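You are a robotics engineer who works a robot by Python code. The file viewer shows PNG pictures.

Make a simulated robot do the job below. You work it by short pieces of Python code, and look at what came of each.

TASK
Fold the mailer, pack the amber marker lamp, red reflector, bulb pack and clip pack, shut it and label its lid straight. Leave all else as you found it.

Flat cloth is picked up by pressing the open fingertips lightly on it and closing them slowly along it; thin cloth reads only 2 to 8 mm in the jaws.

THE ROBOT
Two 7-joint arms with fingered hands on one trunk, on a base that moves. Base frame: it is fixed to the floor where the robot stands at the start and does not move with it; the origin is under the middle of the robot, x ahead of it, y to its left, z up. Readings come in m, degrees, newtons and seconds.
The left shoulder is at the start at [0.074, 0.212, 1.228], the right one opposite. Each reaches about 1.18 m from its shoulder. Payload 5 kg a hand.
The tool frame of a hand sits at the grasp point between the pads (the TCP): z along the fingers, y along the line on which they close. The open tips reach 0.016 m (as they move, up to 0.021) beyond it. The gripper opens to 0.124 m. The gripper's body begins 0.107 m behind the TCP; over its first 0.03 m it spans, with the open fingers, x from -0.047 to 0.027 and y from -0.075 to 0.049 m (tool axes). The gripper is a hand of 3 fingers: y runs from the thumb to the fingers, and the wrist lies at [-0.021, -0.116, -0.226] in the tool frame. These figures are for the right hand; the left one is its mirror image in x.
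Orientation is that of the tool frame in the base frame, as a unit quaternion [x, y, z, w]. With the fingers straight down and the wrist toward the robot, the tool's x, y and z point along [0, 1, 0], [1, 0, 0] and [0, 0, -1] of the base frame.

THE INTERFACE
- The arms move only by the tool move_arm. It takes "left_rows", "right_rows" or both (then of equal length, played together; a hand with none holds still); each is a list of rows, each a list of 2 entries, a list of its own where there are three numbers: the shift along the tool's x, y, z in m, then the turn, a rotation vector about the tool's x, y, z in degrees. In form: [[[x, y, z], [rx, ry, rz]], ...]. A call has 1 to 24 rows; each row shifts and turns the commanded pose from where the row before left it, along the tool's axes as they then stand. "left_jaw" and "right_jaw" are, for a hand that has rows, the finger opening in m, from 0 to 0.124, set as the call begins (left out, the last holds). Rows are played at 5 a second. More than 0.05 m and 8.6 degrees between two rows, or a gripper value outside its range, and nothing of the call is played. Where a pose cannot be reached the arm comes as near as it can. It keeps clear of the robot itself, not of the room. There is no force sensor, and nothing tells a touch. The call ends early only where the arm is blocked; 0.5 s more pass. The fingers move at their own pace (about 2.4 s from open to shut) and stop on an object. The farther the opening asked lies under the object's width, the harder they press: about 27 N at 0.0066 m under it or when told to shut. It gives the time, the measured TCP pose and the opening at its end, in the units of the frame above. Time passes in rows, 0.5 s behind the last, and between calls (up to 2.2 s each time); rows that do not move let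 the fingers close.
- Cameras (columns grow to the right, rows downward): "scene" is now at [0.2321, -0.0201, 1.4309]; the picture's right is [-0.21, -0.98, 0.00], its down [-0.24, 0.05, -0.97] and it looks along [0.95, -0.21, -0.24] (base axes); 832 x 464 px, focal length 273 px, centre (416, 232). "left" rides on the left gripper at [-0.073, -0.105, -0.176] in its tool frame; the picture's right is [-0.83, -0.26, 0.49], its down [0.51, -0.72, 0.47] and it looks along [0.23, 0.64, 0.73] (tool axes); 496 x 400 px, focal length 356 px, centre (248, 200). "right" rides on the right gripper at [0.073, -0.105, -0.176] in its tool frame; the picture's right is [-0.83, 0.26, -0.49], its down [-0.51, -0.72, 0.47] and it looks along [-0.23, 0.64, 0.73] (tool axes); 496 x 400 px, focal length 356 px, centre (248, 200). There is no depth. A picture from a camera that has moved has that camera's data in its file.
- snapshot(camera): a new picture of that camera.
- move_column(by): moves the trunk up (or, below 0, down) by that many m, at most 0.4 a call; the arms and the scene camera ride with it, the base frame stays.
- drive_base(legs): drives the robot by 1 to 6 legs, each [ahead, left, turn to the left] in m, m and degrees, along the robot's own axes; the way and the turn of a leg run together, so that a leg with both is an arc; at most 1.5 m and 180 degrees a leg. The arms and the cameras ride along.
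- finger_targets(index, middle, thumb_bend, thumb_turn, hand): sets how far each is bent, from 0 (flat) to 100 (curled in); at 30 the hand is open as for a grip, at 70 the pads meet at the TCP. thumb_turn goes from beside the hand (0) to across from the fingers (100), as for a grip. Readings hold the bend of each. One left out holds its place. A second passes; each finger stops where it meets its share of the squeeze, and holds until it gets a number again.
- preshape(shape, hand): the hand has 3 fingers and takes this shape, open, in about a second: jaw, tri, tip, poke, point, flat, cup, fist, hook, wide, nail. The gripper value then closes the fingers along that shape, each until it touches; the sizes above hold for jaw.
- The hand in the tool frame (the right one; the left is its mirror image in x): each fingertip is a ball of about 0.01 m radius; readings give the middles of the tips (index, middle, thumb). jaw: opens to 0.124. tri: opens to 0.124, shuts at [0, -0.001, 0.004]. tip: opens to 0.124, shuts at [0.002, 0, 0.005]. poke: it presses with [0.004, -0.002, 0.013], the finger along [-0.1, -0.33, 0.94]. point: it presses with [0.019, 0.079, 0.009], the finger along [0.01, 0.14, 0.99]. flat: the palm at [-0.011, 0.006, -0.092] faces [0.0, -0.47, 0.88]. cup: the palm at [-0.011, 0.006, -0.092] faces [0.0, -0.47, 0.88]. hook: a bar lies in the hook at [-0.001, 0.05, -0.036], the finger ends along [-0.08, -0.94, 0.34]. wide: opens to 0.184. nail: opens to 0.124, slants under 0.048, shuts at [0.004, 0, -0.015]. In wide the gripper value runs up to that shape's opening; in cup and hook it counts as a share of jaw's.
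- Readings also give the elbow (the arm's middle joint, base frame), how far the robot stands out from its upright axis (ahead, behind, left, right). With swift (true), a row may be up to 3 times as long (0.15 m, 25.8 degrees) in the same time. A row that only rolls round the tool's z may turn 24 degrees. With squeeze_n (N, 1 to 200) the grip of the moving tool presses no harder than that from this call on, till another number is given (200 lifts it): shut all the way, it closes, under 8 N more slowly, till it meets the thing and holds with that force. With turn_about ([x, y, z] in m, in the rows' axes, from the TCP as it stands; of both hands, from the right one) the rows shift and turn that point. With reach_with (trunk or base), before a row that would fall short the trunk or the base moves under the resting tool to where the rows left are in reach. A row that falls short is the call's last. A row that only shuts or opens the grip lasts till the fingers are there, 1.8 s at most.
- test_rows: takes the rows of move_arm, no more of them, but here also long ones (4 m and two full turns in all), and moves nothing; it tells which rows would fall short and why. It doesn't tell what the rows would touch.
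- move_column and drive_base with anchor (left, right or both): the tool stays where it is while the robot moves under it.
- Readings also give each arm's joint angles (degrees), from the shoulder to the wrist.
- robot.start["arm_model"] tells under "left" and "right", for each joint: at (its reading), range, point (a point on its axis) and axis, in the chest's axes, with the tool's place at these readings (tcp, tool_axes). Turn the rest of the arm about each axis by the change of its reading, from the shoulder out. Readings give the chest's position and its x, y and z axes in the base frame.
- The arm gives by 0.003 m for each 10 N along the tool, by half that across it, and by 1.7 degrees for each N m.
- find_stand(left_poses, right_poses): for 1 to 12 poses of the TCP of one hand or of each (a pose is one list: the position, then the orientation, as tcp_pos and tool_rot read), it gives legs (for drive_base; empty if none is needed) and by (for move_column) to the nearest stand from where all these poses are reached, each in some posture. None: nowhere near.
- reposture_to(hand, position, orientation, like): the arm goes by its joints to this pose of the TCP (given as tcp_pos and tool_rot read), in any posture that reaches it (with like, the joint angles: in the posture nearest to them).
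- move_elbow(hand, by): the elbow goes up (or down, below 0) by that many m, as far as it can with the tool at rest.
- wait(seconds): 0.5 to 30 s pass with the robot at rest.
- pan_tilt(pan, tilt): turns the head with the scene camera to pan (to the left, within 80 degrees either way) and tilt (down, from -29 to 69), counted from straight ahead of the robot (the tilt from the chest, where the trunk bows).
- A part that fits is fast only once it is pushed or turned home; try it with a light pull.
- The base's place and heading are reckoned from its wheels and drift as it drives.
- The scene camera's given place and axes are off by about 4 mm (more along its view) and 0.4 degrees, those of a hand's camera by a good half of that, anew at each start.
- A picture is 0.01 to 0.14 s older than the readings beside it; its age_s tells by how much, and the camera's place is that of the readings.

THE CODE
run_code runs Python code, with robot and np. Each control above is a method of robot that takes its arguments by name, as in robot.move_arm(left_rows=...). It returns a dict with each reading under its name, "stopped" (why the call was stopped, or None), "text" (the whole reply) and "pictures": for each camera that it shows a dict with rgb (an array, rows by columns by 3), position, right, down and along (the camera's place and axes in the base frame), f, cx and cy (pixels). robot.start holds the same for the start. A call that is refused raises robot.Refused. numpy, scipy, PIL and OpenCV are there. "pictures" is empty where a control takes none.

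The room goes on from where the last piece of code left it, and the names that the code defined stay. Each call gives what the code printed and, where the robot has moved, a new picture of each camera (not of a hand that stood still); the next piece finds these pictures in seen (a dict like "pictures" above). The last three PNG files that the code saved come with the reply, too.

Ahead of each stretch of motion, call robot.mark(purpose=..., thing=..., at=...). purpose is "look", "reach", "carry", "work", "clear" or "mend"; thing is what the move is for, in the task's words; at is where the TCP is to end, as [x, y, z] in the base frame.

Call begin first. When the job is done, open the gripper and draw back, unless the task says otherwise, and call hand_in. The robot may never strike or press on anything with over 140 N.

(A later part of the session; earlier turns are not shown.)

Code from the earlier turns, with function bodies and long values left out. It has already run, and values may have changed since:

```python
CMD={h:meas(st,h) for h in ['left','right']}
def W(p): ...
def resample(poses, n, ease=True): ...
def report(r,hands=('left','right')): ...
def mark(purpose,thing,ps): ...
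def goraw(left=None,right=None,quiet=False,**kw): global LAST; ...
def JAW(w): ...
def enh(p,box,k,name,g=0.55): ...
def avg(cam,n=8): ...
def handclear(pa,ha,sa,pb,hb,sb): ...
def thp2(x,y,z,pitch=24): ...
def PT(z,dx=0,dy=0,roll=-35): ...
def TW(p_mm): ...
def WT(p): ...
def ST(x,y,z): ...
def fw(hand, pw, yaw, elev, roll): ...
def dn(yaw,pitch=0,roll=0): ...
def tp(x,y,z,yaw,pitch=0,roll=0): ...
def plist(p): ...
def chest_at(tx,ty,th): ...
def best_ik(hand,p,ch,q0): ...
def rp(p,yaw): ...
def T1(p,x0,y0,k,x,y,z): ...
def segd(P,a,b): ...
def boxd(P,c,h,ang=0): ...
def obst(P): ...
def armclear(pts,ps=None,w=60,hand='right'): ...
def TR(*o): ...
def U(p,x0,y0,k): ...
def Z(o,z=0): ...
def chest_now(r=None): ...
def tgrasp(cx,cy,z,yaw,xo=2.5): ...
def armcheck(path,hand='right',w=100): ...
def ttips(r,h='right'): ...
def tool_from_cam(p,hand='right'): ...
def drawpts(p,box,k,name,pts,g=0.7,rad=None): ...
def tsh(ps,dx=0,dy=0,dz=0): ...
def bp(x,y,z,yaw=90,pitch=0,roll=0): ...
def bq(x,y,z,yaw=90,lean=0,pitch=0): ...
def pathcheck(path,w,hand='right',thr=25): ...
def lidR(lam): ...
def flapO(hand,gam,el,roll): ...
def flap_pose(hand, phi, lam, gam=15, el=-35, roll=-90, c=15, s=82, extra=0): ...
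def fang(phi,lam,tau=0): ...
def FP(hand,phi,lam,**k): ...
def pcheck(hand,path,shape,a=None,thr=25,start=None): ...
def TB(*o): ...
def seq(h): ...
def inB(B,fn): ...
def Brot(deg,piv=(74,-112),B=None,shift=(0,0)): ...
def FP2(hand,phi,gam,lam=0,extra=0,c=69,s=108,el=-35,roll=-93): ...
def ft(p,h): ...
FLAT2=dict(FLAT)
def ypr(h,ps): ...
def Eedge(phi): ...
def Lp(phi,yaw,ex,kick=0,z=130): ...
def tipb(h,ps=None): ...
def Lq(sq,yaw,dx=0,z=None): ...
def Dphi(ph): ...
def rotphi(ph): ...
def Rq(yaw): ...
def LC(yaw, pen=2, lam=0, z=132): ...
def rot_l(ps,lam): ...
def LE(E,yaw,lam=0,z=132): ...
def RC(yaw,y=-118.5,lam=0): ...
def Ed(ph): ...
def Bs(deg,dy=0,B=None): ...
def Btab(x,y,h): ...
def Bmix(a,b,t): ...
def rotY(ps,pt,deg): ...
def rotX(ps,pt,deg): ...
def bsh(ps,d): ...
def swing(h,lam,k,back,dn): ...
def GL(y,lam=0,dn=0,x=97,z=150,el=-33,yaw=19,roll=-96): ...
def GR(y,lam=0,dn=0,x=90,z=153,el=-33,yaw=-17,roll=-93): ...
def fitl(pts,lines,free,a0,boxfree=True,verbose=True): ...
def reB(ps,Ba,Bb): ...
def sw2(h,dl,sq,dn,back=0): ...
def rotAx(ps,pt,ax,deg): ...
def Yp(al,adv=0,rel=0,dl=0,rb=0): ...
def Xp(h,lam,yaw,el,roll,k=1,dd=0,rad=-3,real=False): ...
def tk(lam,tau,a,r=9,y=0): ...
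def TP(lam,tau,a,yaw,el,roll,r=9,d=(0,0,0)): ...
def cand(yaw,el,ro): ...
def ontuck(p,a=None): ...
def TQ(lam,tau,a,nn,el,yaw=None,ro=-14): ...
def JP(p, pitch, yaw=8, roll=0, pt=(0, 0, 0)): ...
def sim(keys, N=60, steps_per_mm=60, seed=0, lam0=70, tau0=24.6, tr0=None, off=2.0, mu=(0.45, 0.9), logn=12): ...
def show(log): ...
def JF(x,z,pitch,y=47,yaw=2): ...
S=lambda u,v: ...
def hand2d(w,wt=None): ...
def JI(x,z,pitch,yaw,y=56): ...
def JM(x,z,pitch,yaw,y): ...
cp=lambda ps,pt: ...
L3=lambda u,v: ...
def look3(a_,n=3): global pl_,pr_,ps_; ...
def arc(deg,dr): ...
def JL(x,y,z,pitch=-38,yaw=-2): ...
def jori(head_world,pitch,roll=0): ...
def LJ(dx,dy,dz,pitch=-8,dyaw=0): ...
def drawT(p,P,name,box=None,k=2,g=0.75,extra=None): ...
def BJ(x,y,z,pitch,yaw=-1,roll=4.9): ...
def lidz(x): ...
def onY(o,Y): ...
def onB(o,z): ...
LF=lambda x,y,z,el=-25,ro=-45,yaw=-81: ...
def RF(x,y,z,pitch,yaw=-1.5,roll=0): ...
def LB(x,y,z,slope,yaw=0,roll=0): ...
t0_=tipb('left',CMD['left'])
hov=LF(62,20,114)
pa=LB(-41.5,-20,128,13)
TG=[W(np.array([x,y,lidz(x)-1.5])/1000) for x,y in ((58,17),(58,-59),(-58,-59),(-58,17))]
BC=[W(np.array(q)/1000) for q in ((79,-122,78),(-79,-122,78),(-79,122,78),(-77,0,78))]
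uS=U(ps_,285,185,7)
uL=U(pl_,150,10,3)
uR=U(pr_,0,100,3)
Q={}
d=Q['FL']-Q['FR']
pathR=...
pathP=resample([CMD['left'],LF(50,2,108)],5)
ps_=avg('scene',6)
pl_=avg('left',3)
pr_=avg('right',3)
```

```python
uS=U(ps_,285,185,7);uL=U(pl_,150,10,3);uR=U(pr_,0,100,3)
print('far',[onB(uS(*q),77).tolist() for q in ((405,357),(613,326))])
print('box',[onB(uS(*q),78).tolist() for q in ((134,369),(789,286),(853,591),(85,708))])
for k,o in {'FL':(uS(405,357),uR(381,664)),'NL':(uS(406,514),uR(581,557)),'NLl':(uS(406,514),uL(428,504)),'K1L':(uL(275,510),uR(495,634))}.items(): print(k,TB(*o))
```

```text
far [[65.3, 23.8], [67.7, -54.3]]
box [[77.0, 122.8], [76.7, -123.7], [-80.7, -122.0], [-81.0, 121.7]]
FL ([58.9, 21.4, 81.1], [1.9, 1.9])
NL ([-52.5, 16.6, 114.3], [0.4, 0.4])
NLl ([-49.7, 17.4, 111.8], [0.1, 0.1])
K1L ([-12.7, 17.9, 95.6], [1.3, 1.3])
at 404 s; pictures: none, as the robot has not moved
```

```python
pR=LB(-52.5,-21.2,112.5,23,-2.4,4.2)
pathR=resample([CMD['right'],pR],4)
pathP=resample([CMD['left'],LF(42,-18,97)],4)
mark('mend','label',pR)
r=goraw(left=pathP,right=pathR,quiet=True)
ps_=avg('scene',4);pr_=avg('right',2)
drawT(ps_,TG+BC,'a.png',(310,210,400,280),12)
drawT(pr_,TG+BC,'c.png',(0,100,400,400),3)
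report(r)
```

```text
t 405.0 stopped None
left tcp [-44.8  85.4  96.5] err [ 0.7  0.3 -0.4] [-0.1 -0.1  0. ] w 0.0 flat [0.0, 0.0, 32.0, 0.0]
   tips [[20.0, -16.3, 121.0], [41.8, -17.2, 96.4], [-10.9, 19.0, 168.8]] tool [[-0.0147, 0.1183, -0.0303], [0.0149, 0.1312, -0.0242], [-0.0513, 0.0694, -0.0578]]
   q [77.0, 59.3, -52.3, 96.9, -64.2, 71.7, 168.9] elb [0.4679, 0.6417, 1.067]
right tcp [-42.9 -28.1 113.5] err [ 0.9  0.1 -0.8] [-0.   0.4 -0.4] w 0.0001 jaw [72.0, 72.0, 66.0, 100.0]
   tips [[-39.1, -20.9, 115.5], [-44.9, -39.5, 102.3], [-44.5, -20.5, 104.0]] tool [[0.0077, -0.0019, 0.0026], [-0.0158, -0.0018, 0.0025], [0.0002, -0.0122, 0.0017]]
   q [35.8, 2.5, -51.7, 113.1, -79.8, -65.7, 100.8] elb [0.4114, -0.1818, 0.7591]
at 405 s; pictures: scene, right, left, a.png, c.png
```

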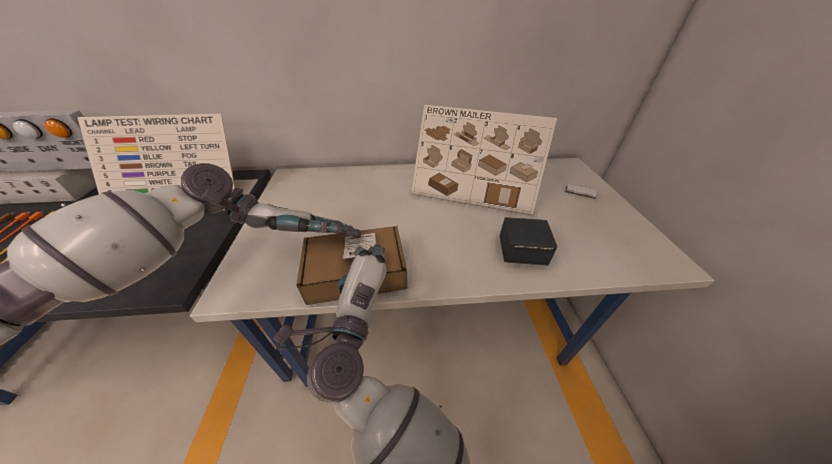

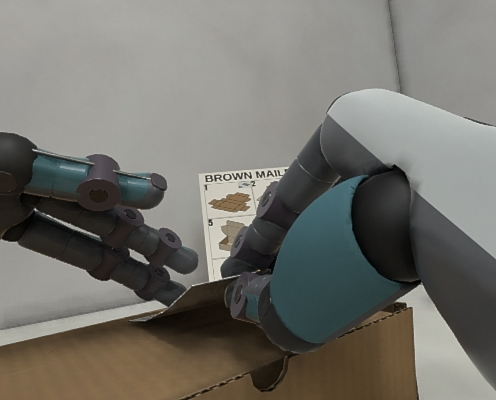

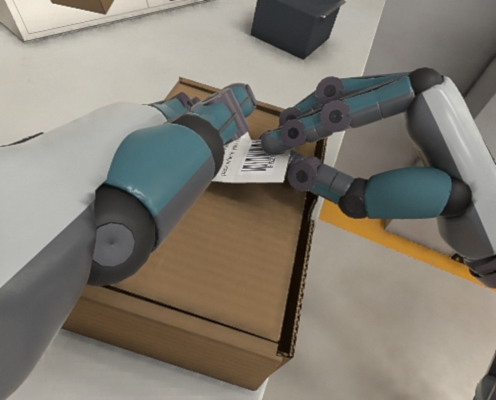

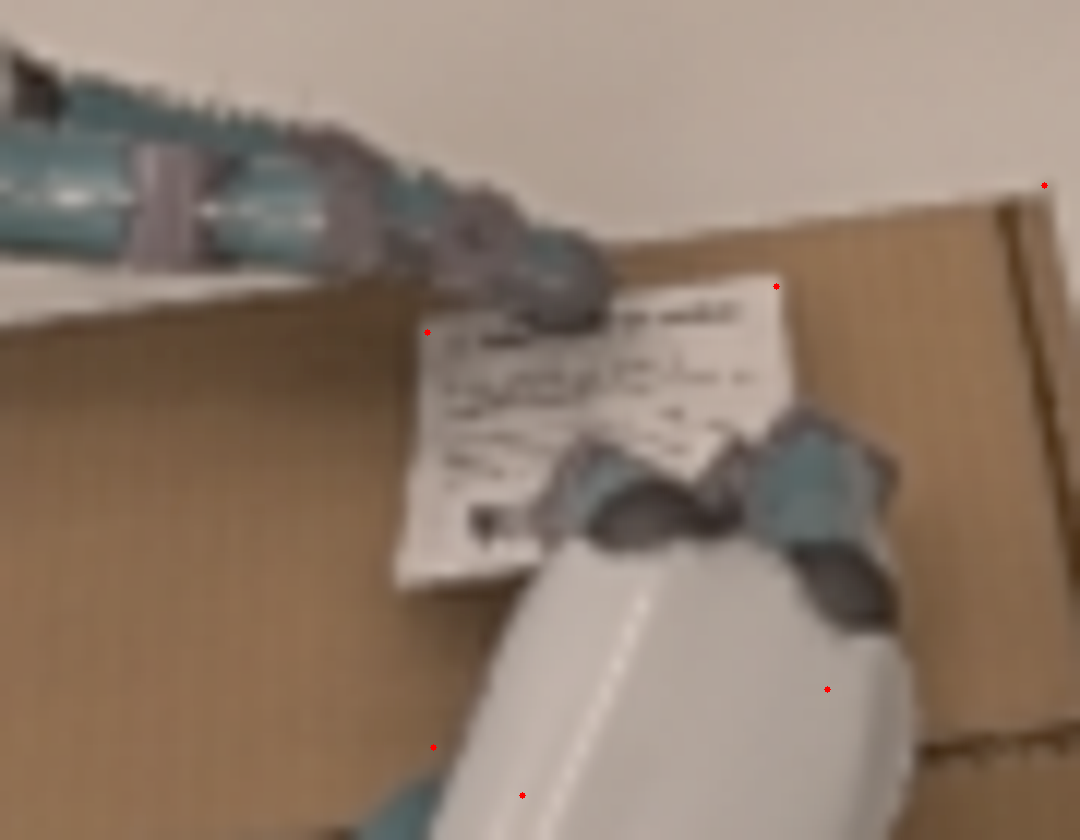

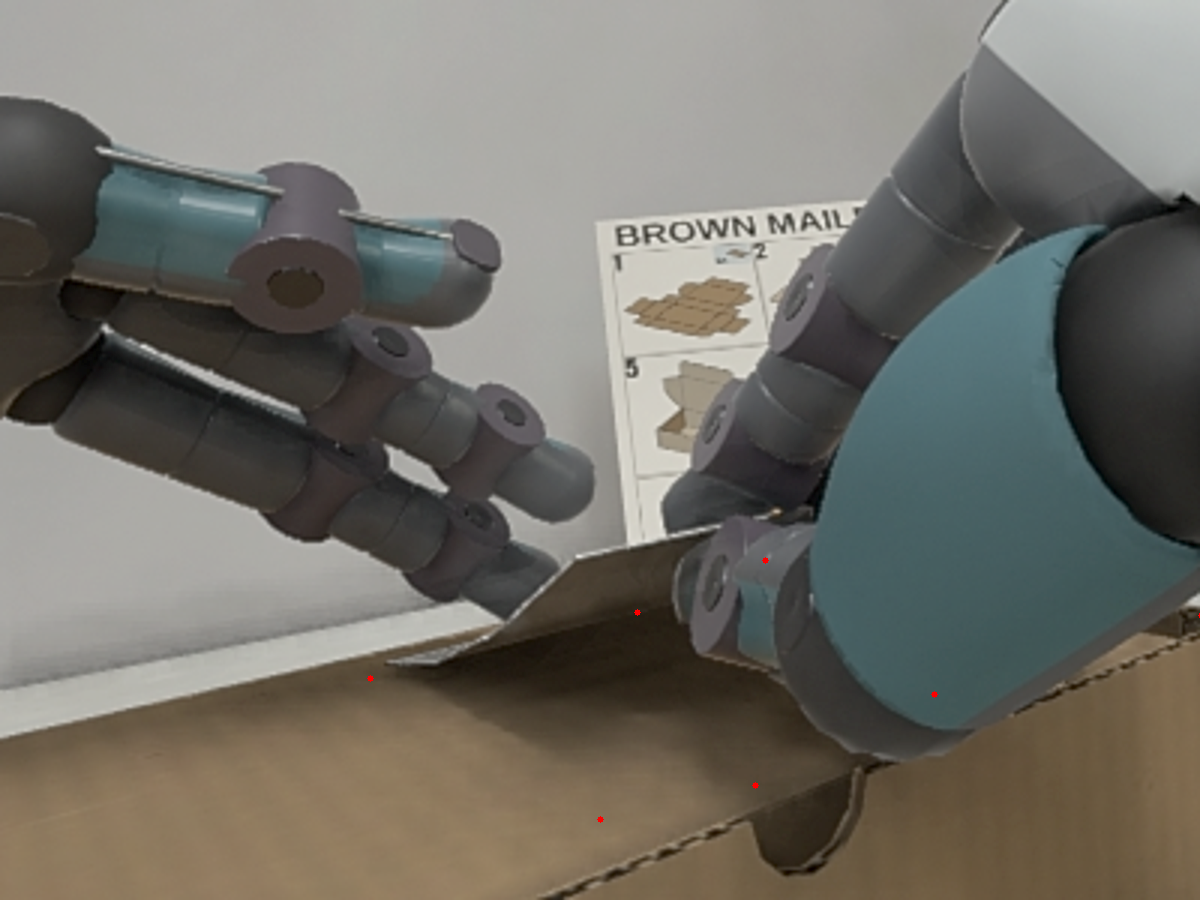

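```python
pathP=[LF(41,-21,90),LF(40.5,-21,85),LF(40.5,-21,81.5),LF(40.5,-21,79.5)]
mark('work','label',pathP[-1])
r=goraw(left=pathP,quiet=True);report(r,['left'])
mark('clear','label',CMD['right'])
r=robot.finger_targets(index=55,middle=55,hand='right');LAST=r;report(r)
ps_=avg('scene',4);pl_=avg('left',2);pr_=avg('right',2)
drawT(pl_,TG+BC,'b.png',(150,10,496,370),3)
drawT(ps_,TG+BC,'a.png',(310,210,400,280),12)
drawT(pr_,TG+BC,'c.png',(0,100,400,400),3)
```

```text
t 406.3 stopped None
left tcp [-44.5  83.9  80. ] err [2.4 1.8 0.6] [-1.4  0.3  1. ] w 0.0 flat [0.0, 0.0, 32.0, 0.0]
   tips [[19.9, -17.2, 107.8], [41.8, -19.4, 87.2], [-11.9, 19.0, 154.3]] tool [[-0.0147, 0.1183, -0.0303], [0.0121, 0.1316, -0.0264], [-0.0513, 0.0694, -0.0578]]
   q [75.4, 59.2, -52.1, 96.7, -64.1, 69.8, 166.7] elb [0.4638, 0.6398, 1.0626]
t 407.6 stopped None
left tcp [-46.9  82.9  82.3] err [0.1 0.8 2.9] [-1.7  0.3  1.6] w 0.0 flat [0.0, 0.0, 32.0, 0.0]
   tips [[16.8, -18.2, 111.5], [39.1, -19.4, 87.9], [-15.1, 18.6, 157.5]] tool [[-0.0147, 0.1183, -0.0303], [0.0148, 0.1306, -0.0245], [-0.0513, 0.0694, -0.0578]]
   q [75.3, 59.2, -51.9, 96.7, -63.8, 69.7, 166.0] elb [0.4649, 0.6362, 1.0645]
right tcp [-43.3 -28.2 113.9] err [ 0.4  0.1 -0.4] [-0.   0.4 -0.4] w 0.0222 fingers [59.0, 56.0, 65.0, 100.0]
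   tips [[-27.9, -36.4, 132.2], [-32.9, -60.5, 122.2], [-45.0, -19.4, 103.4]] tool [[0.0077, 0.0227, 0.0079], [-0.0182, 0.0289, 0.0076], [0.0005, -0.0136, 0.002]]
   q [35.9, 2.5, -51.7, 113.1, -79.8, -65.7, 100.7] elb [0.4124, -0.1815, 0.7581]
at 408 s; pictures: scene, right, left, b.png, a.png, c.png
```

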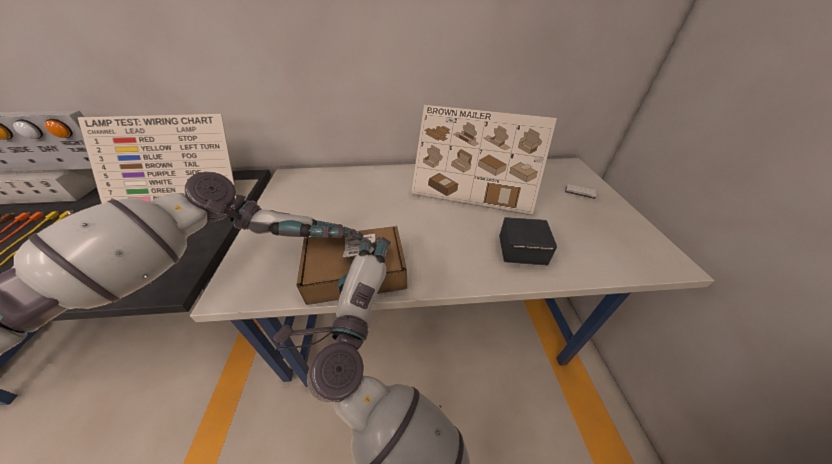

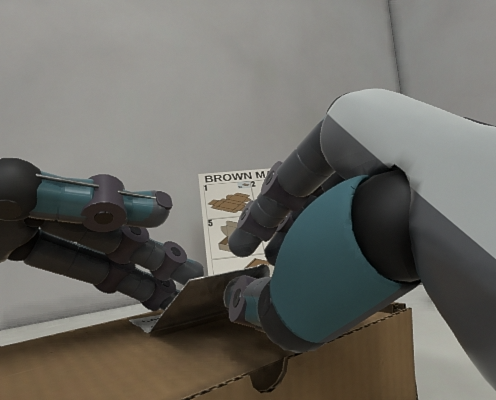

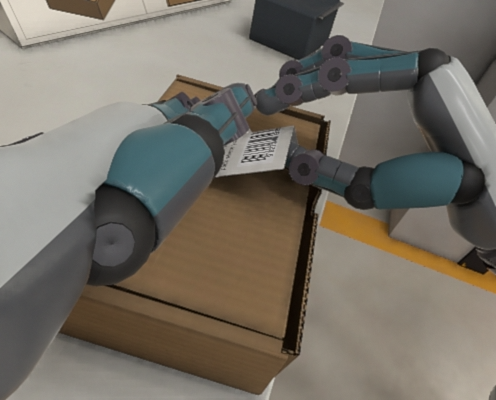

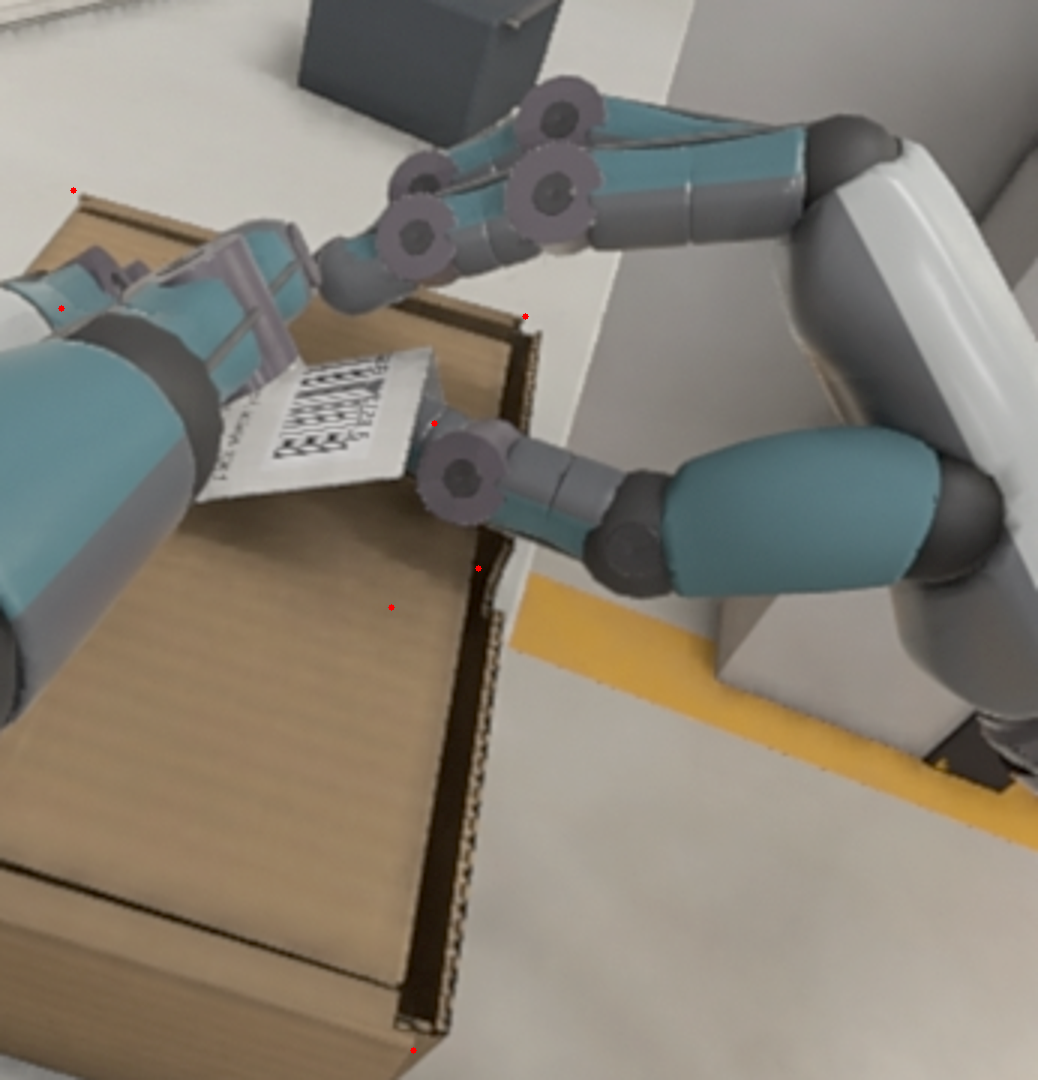

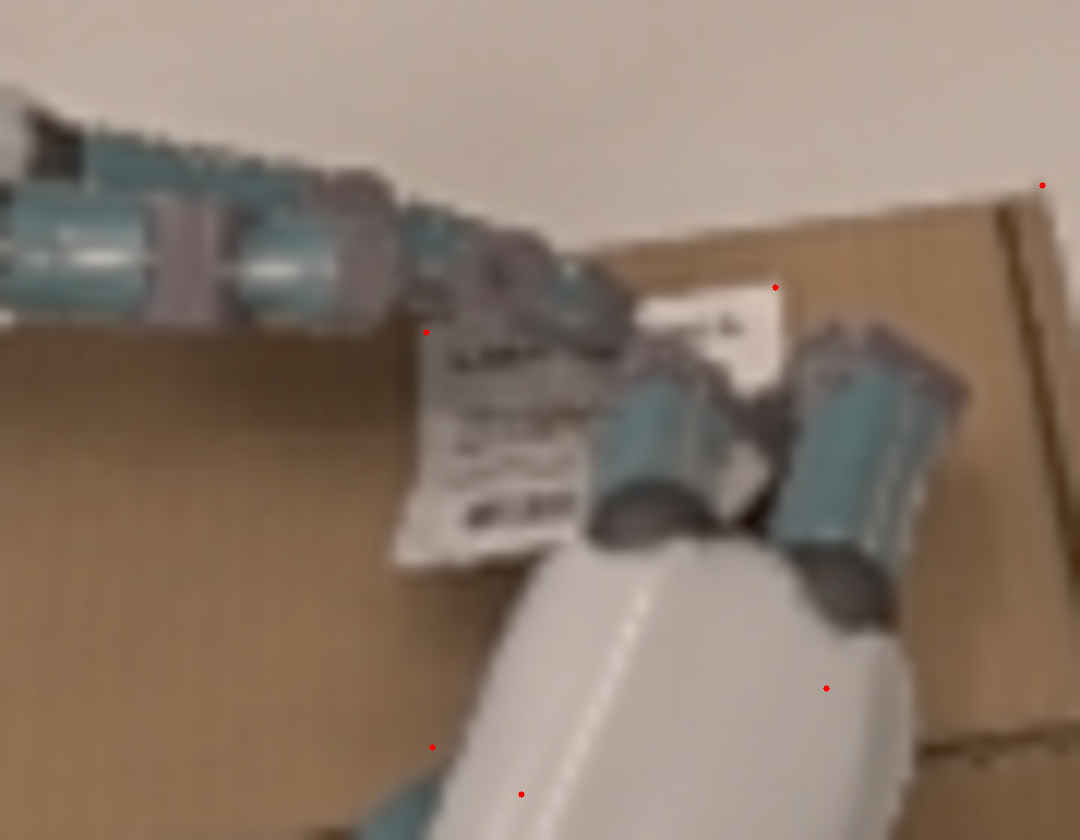

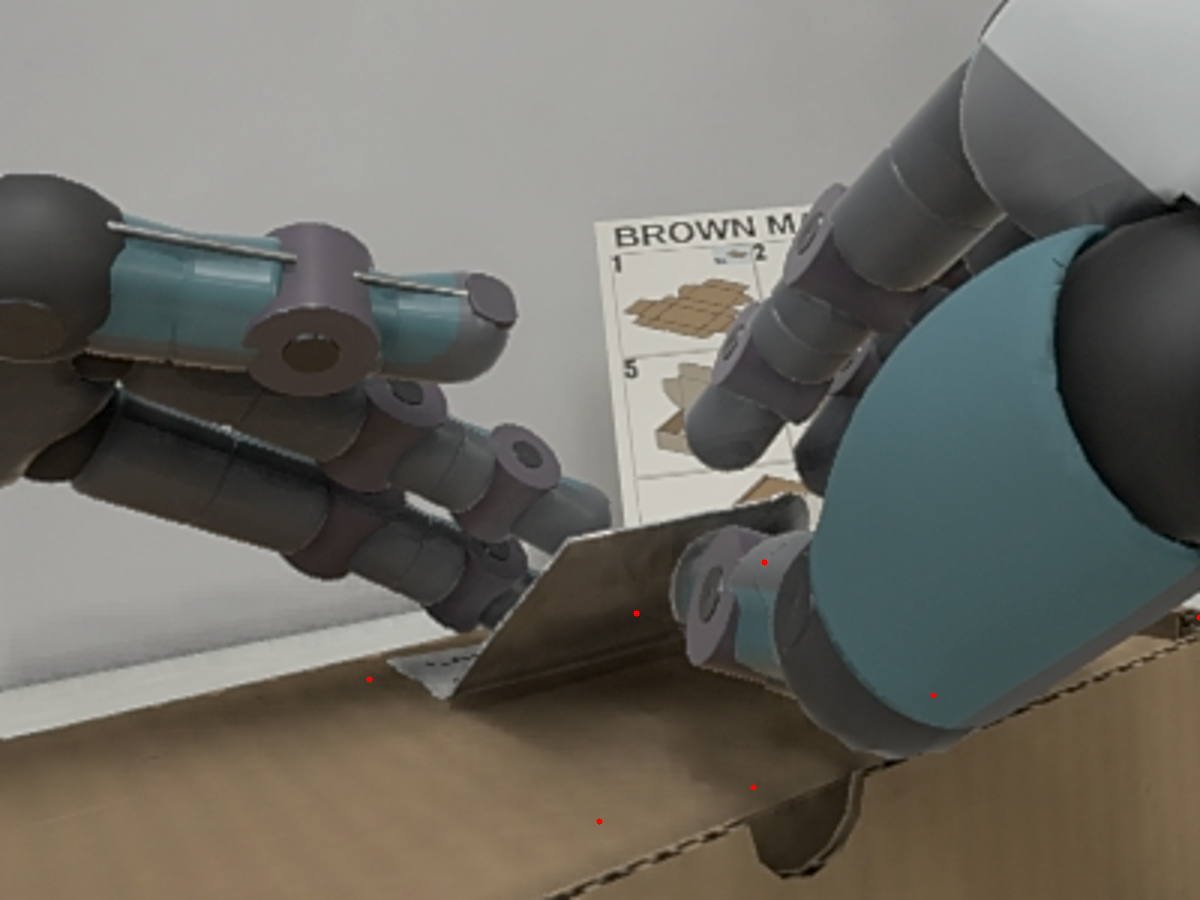

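```python
r=robot.wait(seconds=0.5);LAST=r;report(r)
pl_=avg('left',8);pr_=avg('right',8)
enh(pl_,(225,105,325,195),10,'b.png',0.9)
enh(pr_,(200,240,300,330),10,'c.png',0.5)
```

```text
t 408.1 stopped None
left tcp [-46.8  83.1  82.6] err [0.1 1.  3.2] [-1.6  0.4  1.6] w 0.0 flat [0.0, 0.0, 32.0, 0.0]
   tips [[16.8, -18.1, 111.6], [39.7, -20.4, 87.2], [-15.1, 18.6, 157.6]] tool [[-0.0147, 0.1183, -0.0303], [0.0153, 0.1319, -0.024], [-0.0513, 0.0694, -0.0578]]
   q [75.3, 59.2, -51.9, 96.7, -63.8, 69.8, 165.9] elb [0.4649, 0.6362, 1.0645]
right tcp [-43.3 -28.7 114.7] err [ 0.4 -0.4  0.4] [-0.   0.4 -0.4] w 0.0275 fingers [56.0, 56.0, 65.0, 100.0]
   tips [[-26.6, -40.6, 136.9], [-32.9, -61.1, 123.0], [-45.0, -20.0, 104.2]] tool [[0.0073, 0.0283, 0.0079], [-0.0182, 0.0289, 0.0076], [0.0005, -0.0136, 0.002]]
   q [35.8, 2.5, -51.7, 113.1, -79.8, -65.8, 100.7] elb [0.4124, -0.1815, 0.7581]
at 408 s; pictures: scene, right, b.png, c.png
```

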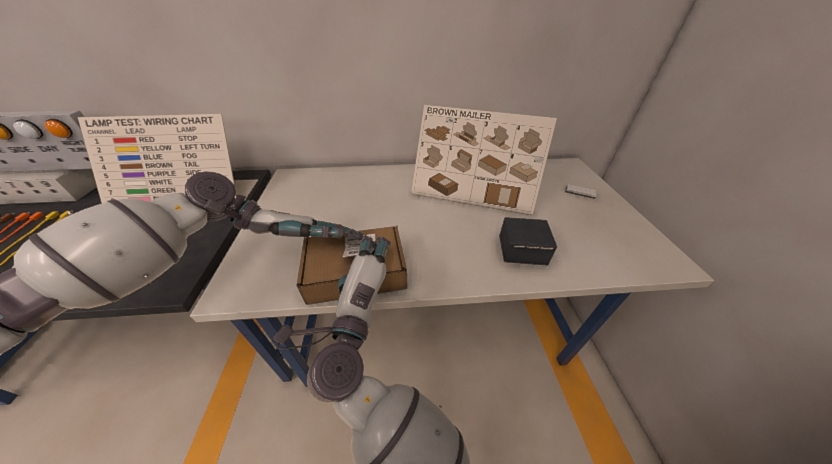

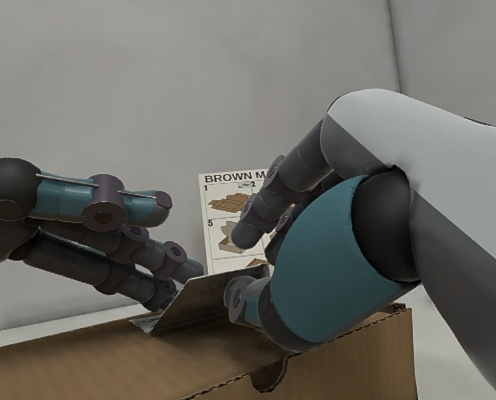

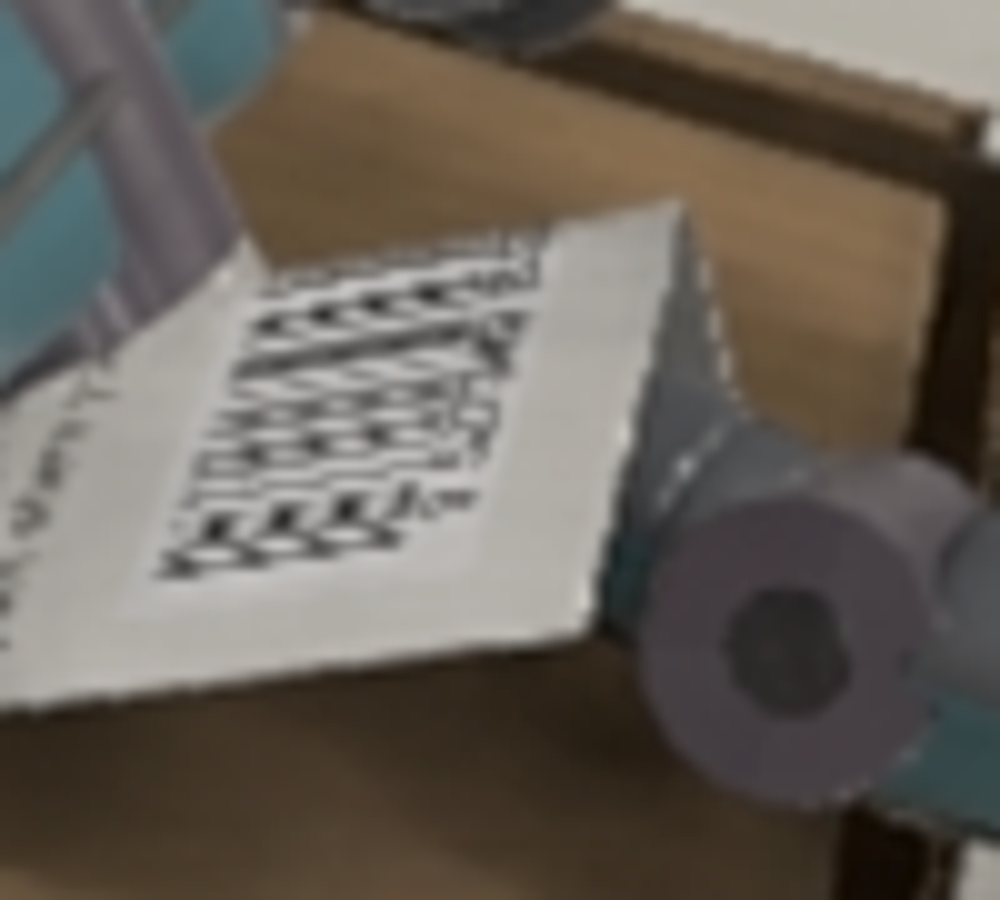

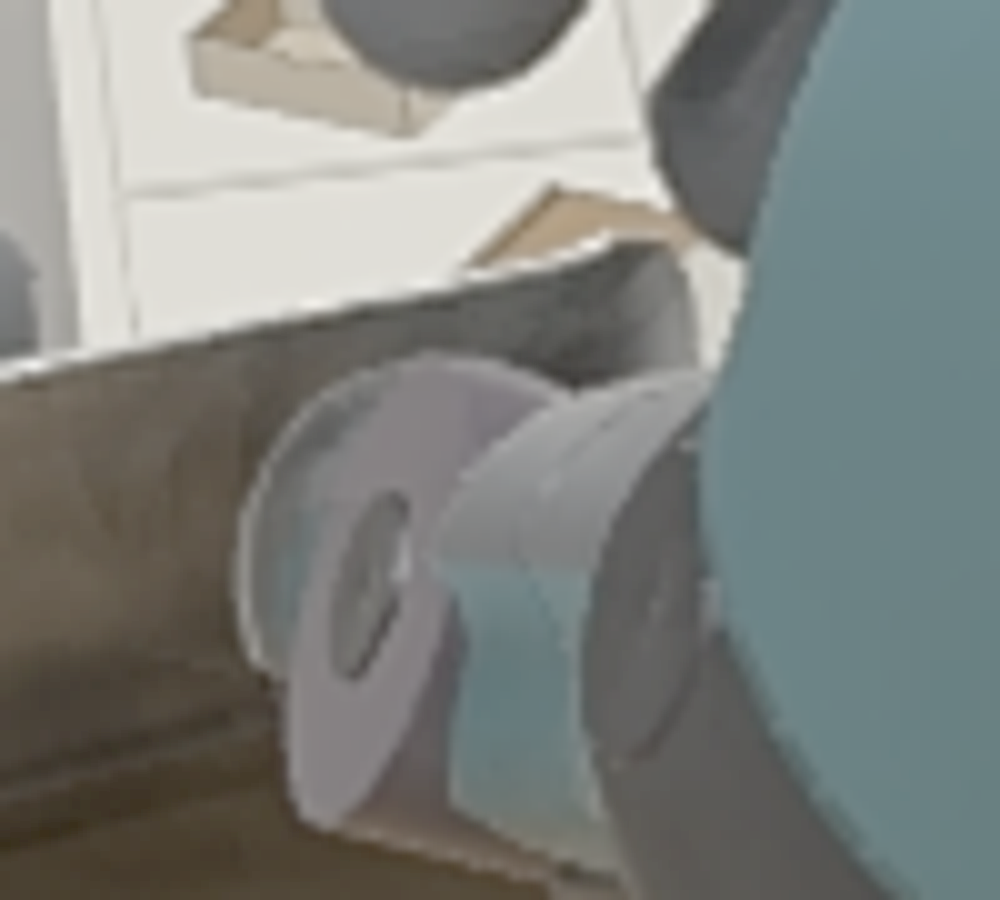

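```python
p0=CMD['right']
way=[bsh(p0,d) for d in ((1,-2,3),(2,-6,5.5),(2,-10,6),(2,-13,5))]
mark('mend','label',way[-1])
r=goraw(right=way)
ps_=avg('scene',4);pl_=avg('left',3);pr_=avg('right',3)
drawT(pl_,TG+BC,'b.png',(200,80,360,230),6)
drawT(ps_,TG+BC,'a.png',(310,210,400,280),12)
drawT(pr_,TG+BC,'c.png',(100,200,340,380),4)
```

```text
t 409.1 stopped None
left tcp [-47.1  82.7  82.4] err [-0.2  0.5  3. ] [-1.7  0.4  1.8] w 0.0 flat [0.0, 0.0, 32.0, 0.0]
   tips [[16.2, -18.6, 111.8], [40.1, -21.2, 88.7], [-15.7, 18.3, 157.7]] tool [[-0.0147, 0.1183, -0.0303], [0.015, 0.1325, -0.0254], [-0.0513, 0.0694, -0.0578]]
   q [75.3, 59.1, -51.9, 96.7, -63.7, 69.8, 165.8] elb [0.4649, 0.6362, 1.0645]
right tcp [-42.  -40.5 118.1] err [-0.3  0.7 -1.2] [-0.   0.4 -0.4] w 0.0283 fingers [56.0, 56.0, 65.0, 100.0]
   tips [[-25.3, -52.5, 140.3], [-31.6, -72.9, 126.4], [-43.0, -31.2, 105.7]] tool [[0.0073, 0.0283, 0.0079], [-0.0182, 0.0289, 0.0076], [0.0001, -0.0152, 0.0033]]
   q [35.8, 3.3, -50.7, 114.3, -78.5, -65.1, 99.9] elb [0.4125, -0.1925, 0.7574]
at 409 s; pictures: scene, right, b.png, a.png, c.png
```

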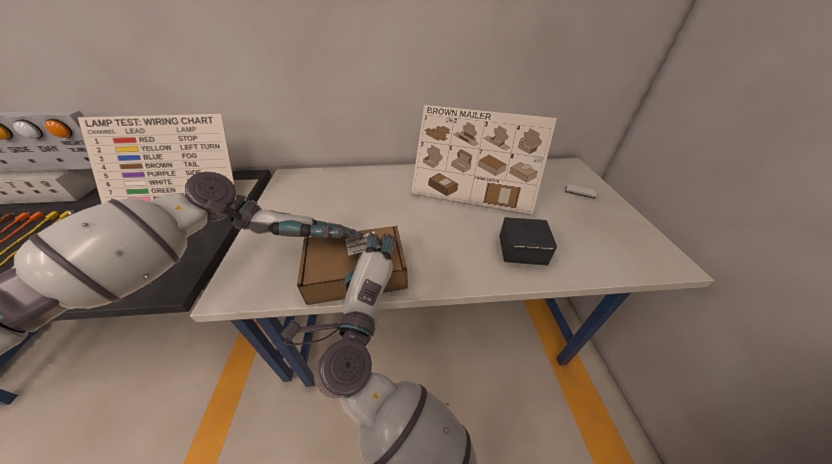

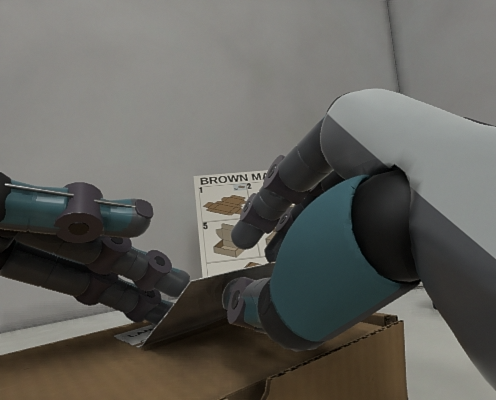

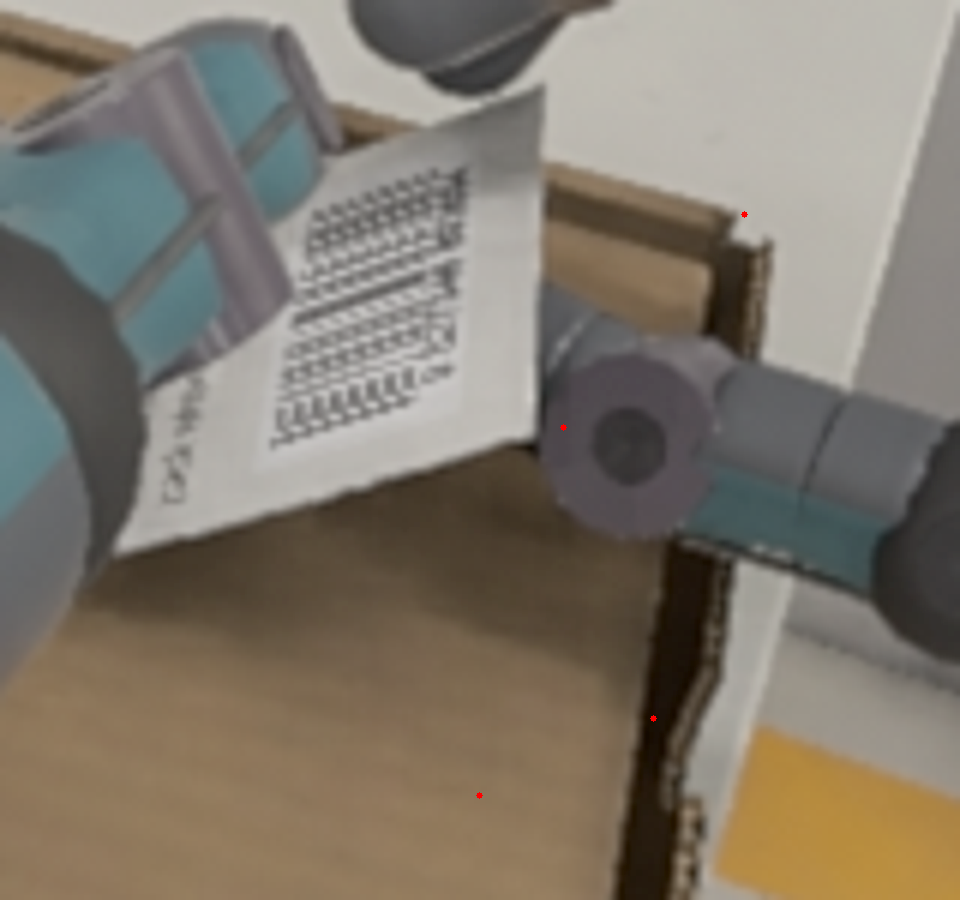

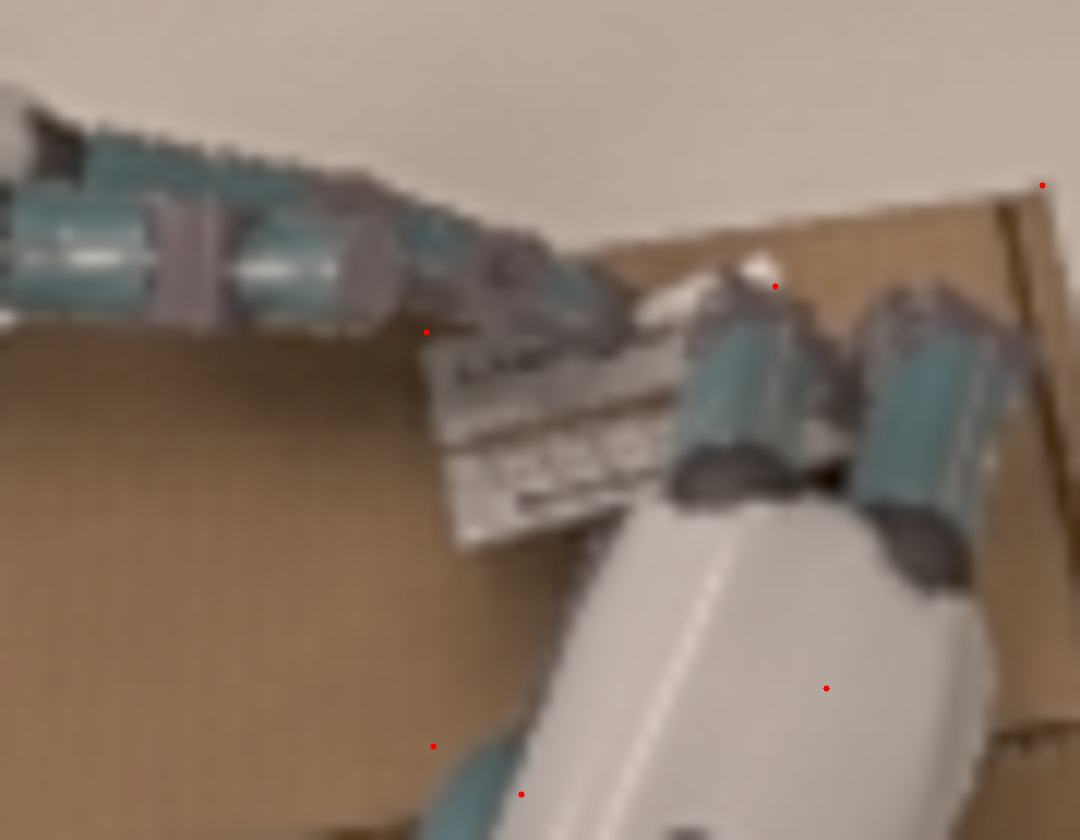

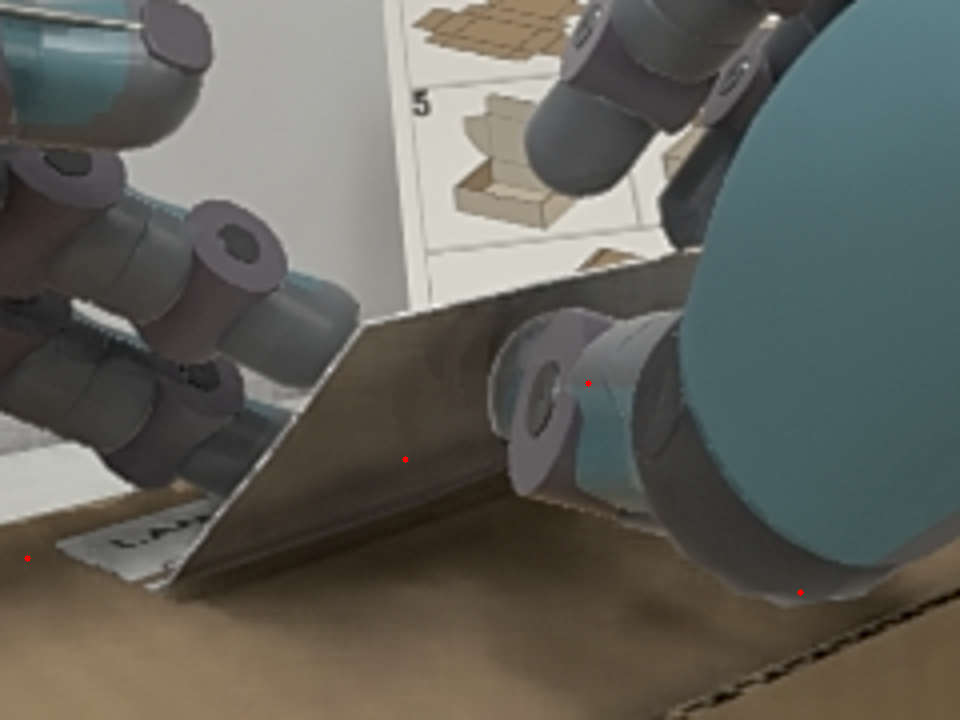

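```python
way=[bsh(p0,d) for d in ((1.5,-10,4),(1,-6,2.5),(0.5,-2.5,1),(0,-0.5,0))]
mark('mend','label',way[-1])
r=goraw(right=way)
ps_=avg('scene',4);pl_=avg('left',3);pr_=avg('right',3)
drawT(pl_,TG+BC,'b.png',(200,80,360,230),6)
drawT(ps_,TG+BC,'a.png',(310,210,400,280),12)
drawT(pr_,TG+BC,'c.png',(100,200,340,380),4)
```

```text
t 410.4 stopped None
left tcp [-45.6  82.3  83.6] err [1.4 0.2 4.2] [-1.9  0.4  1.7] w 0.0 flat [0.0, 1.0, 32.0, 0.0]
   tips [[18.1, -18.7, 113.1], [40.9, -19.2, 88.4], [-13.9, 18.2, 158.9]] tool [[-0.0147, 0.1183, -0.0303], [0.0161, 0.1303, -0.0241], [-0.0513, 0.0694, -0.0578]]
   q [75.2, 59.2, -51.9, 96.7, -63.7, 69.6, 165.9] elb [0.4649, 0.6362, 1.0645]
right tcp [-44.8 -27.5 115.4] err [-1.1  1.2  1.1] [-0.   0.4 -0.4] w 0.0262 fingers [56.0, 56.0, 65.0, 100.0]
   tips [[-28.0, -39.5, 137.6], [-34.4, -59.9, 123.7], [-47.2, -21.4, 105.0]] tool [[0.0073, 0.0283, 0.0079], [-0.0182, 0.0289, 0.0076], [-0.0017, -0.0121, 0.0013]]
   q [35.6, 2.3, -51.5, 113.2, -79.9, -65.5, 100.6] elb [0.4084, -0.1798, 0.7557]
at 410 s; pictures: scene, right, b.png, a.png, c.png
```

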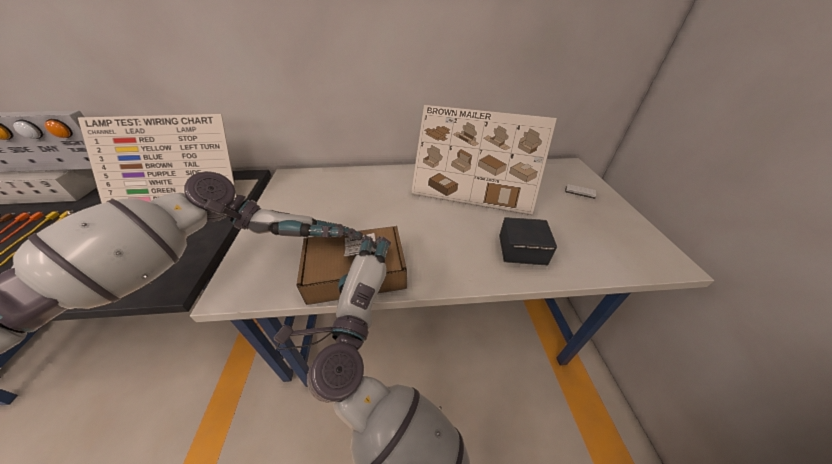

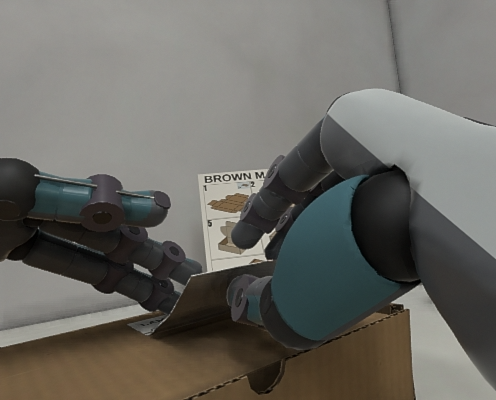

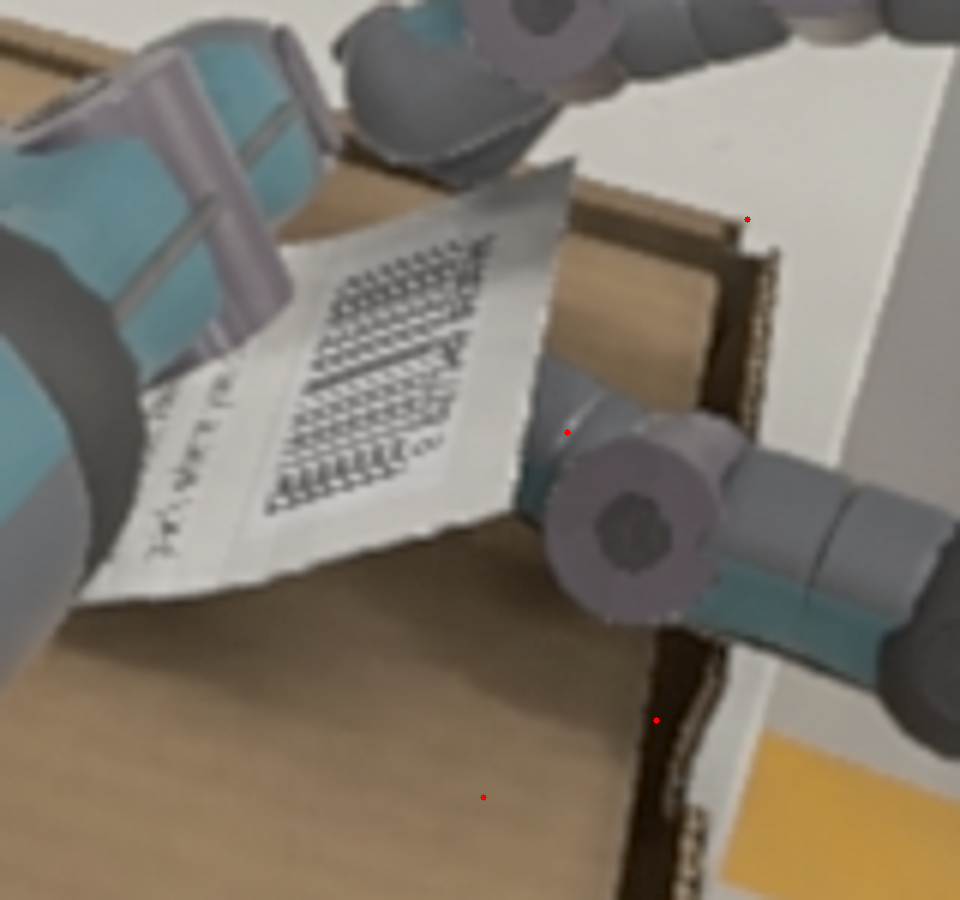

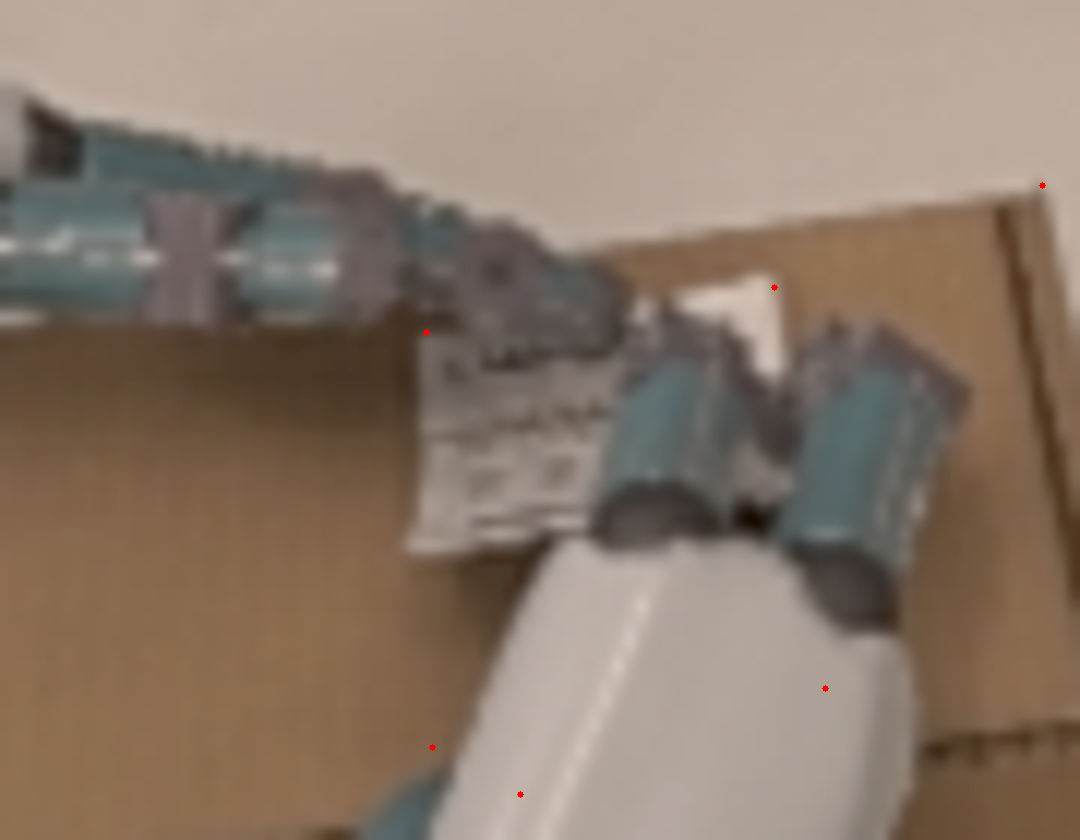

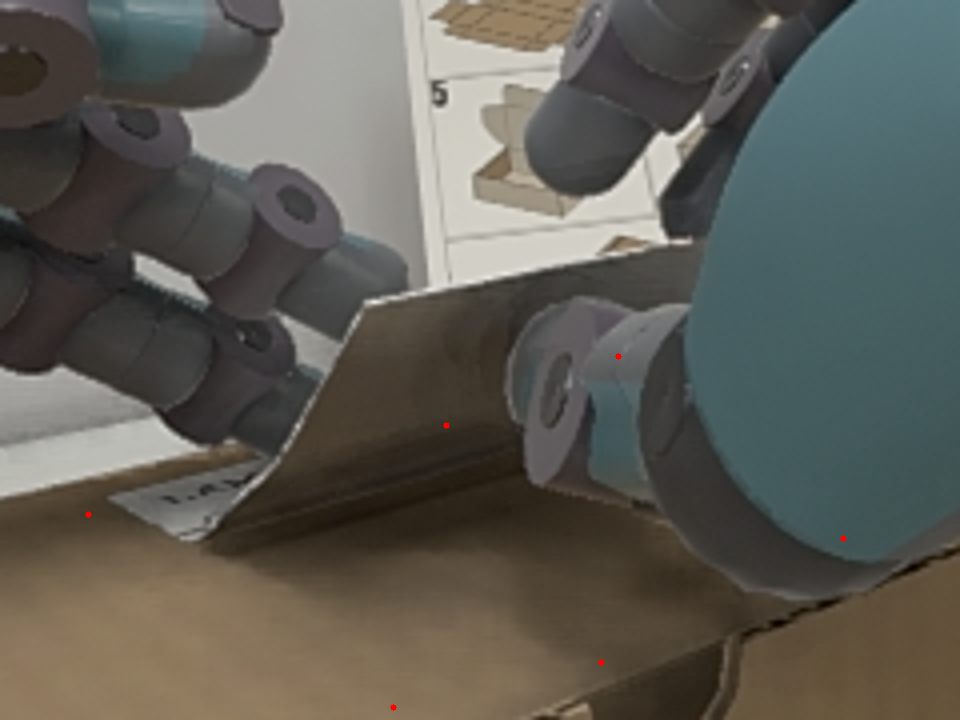

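```python
p0=CMD['right']
way=[bsh(p0,d) for d in ((-2,1.2,-0.5),(-6,2,-1.5),(-10,2.3,-2.5),(-13,2.3,-3))]
mark('clear','label',way[-1])
r=goraw(right=way)
ps_=avg('scene',4);pl_=avg('left',3);pr_=avg('right',3)
drawT(pl_,TG+BC,'b.png',(200,80,360,230),6)
drawT(ps_,TG+BC,'a.png',(310,210,400,280),12)
drawT(pr_,TG+BC,'c.png',(100,200,340,380),4)
```

```text
t 412.4 stopped None
left tcp [-46.1  84.2  82.7] err [0.9 2.1 3.3] [-1.8  0.4  1.5] w 0.0 flat [0.0, 0.0, 32.0, 0.0]
   tips [[17.8, -16.8, 111.9], [40.0, -18.5, 87.8], [-14.3, 19.9, 157.9]] tool [[-0.0147, 0.1183, -0.0303], [0.0148, 0.1311, -0.0239], [-0.0513, 0.0694, -0.0578]]
   q [75.2, 59.3, -51.9, 96.8, -63.7, 69.6, 166.0] elb [0.4632, 0.6391, 1.0599]
right tcp [-58.3 -26.1 111.8] err [-1.6  0.4  0.5] [-0.   0.4 -0.4] w 0.0316 fingers [55.0, 55.0, 65.0, 100.0]
   tips [[-42.7, -40.8, 138.6], [-48.4, -57.9, 126.4], [-60.2, -18.4, 100.5]] tool [[0.0075, 0.0331, 0.0052], [-0.0143, 0.0331, 0.0048], [-0.0009, -0.0136, 0.0022]]
   q [34.3, 2.6, -52.2, 114.0, -81.0, -65.8, 100.8] elb [0.3997, -0.1802, 0.7554]
at 412 s; pictures: scene, right, b.png, a.png, c.png
```

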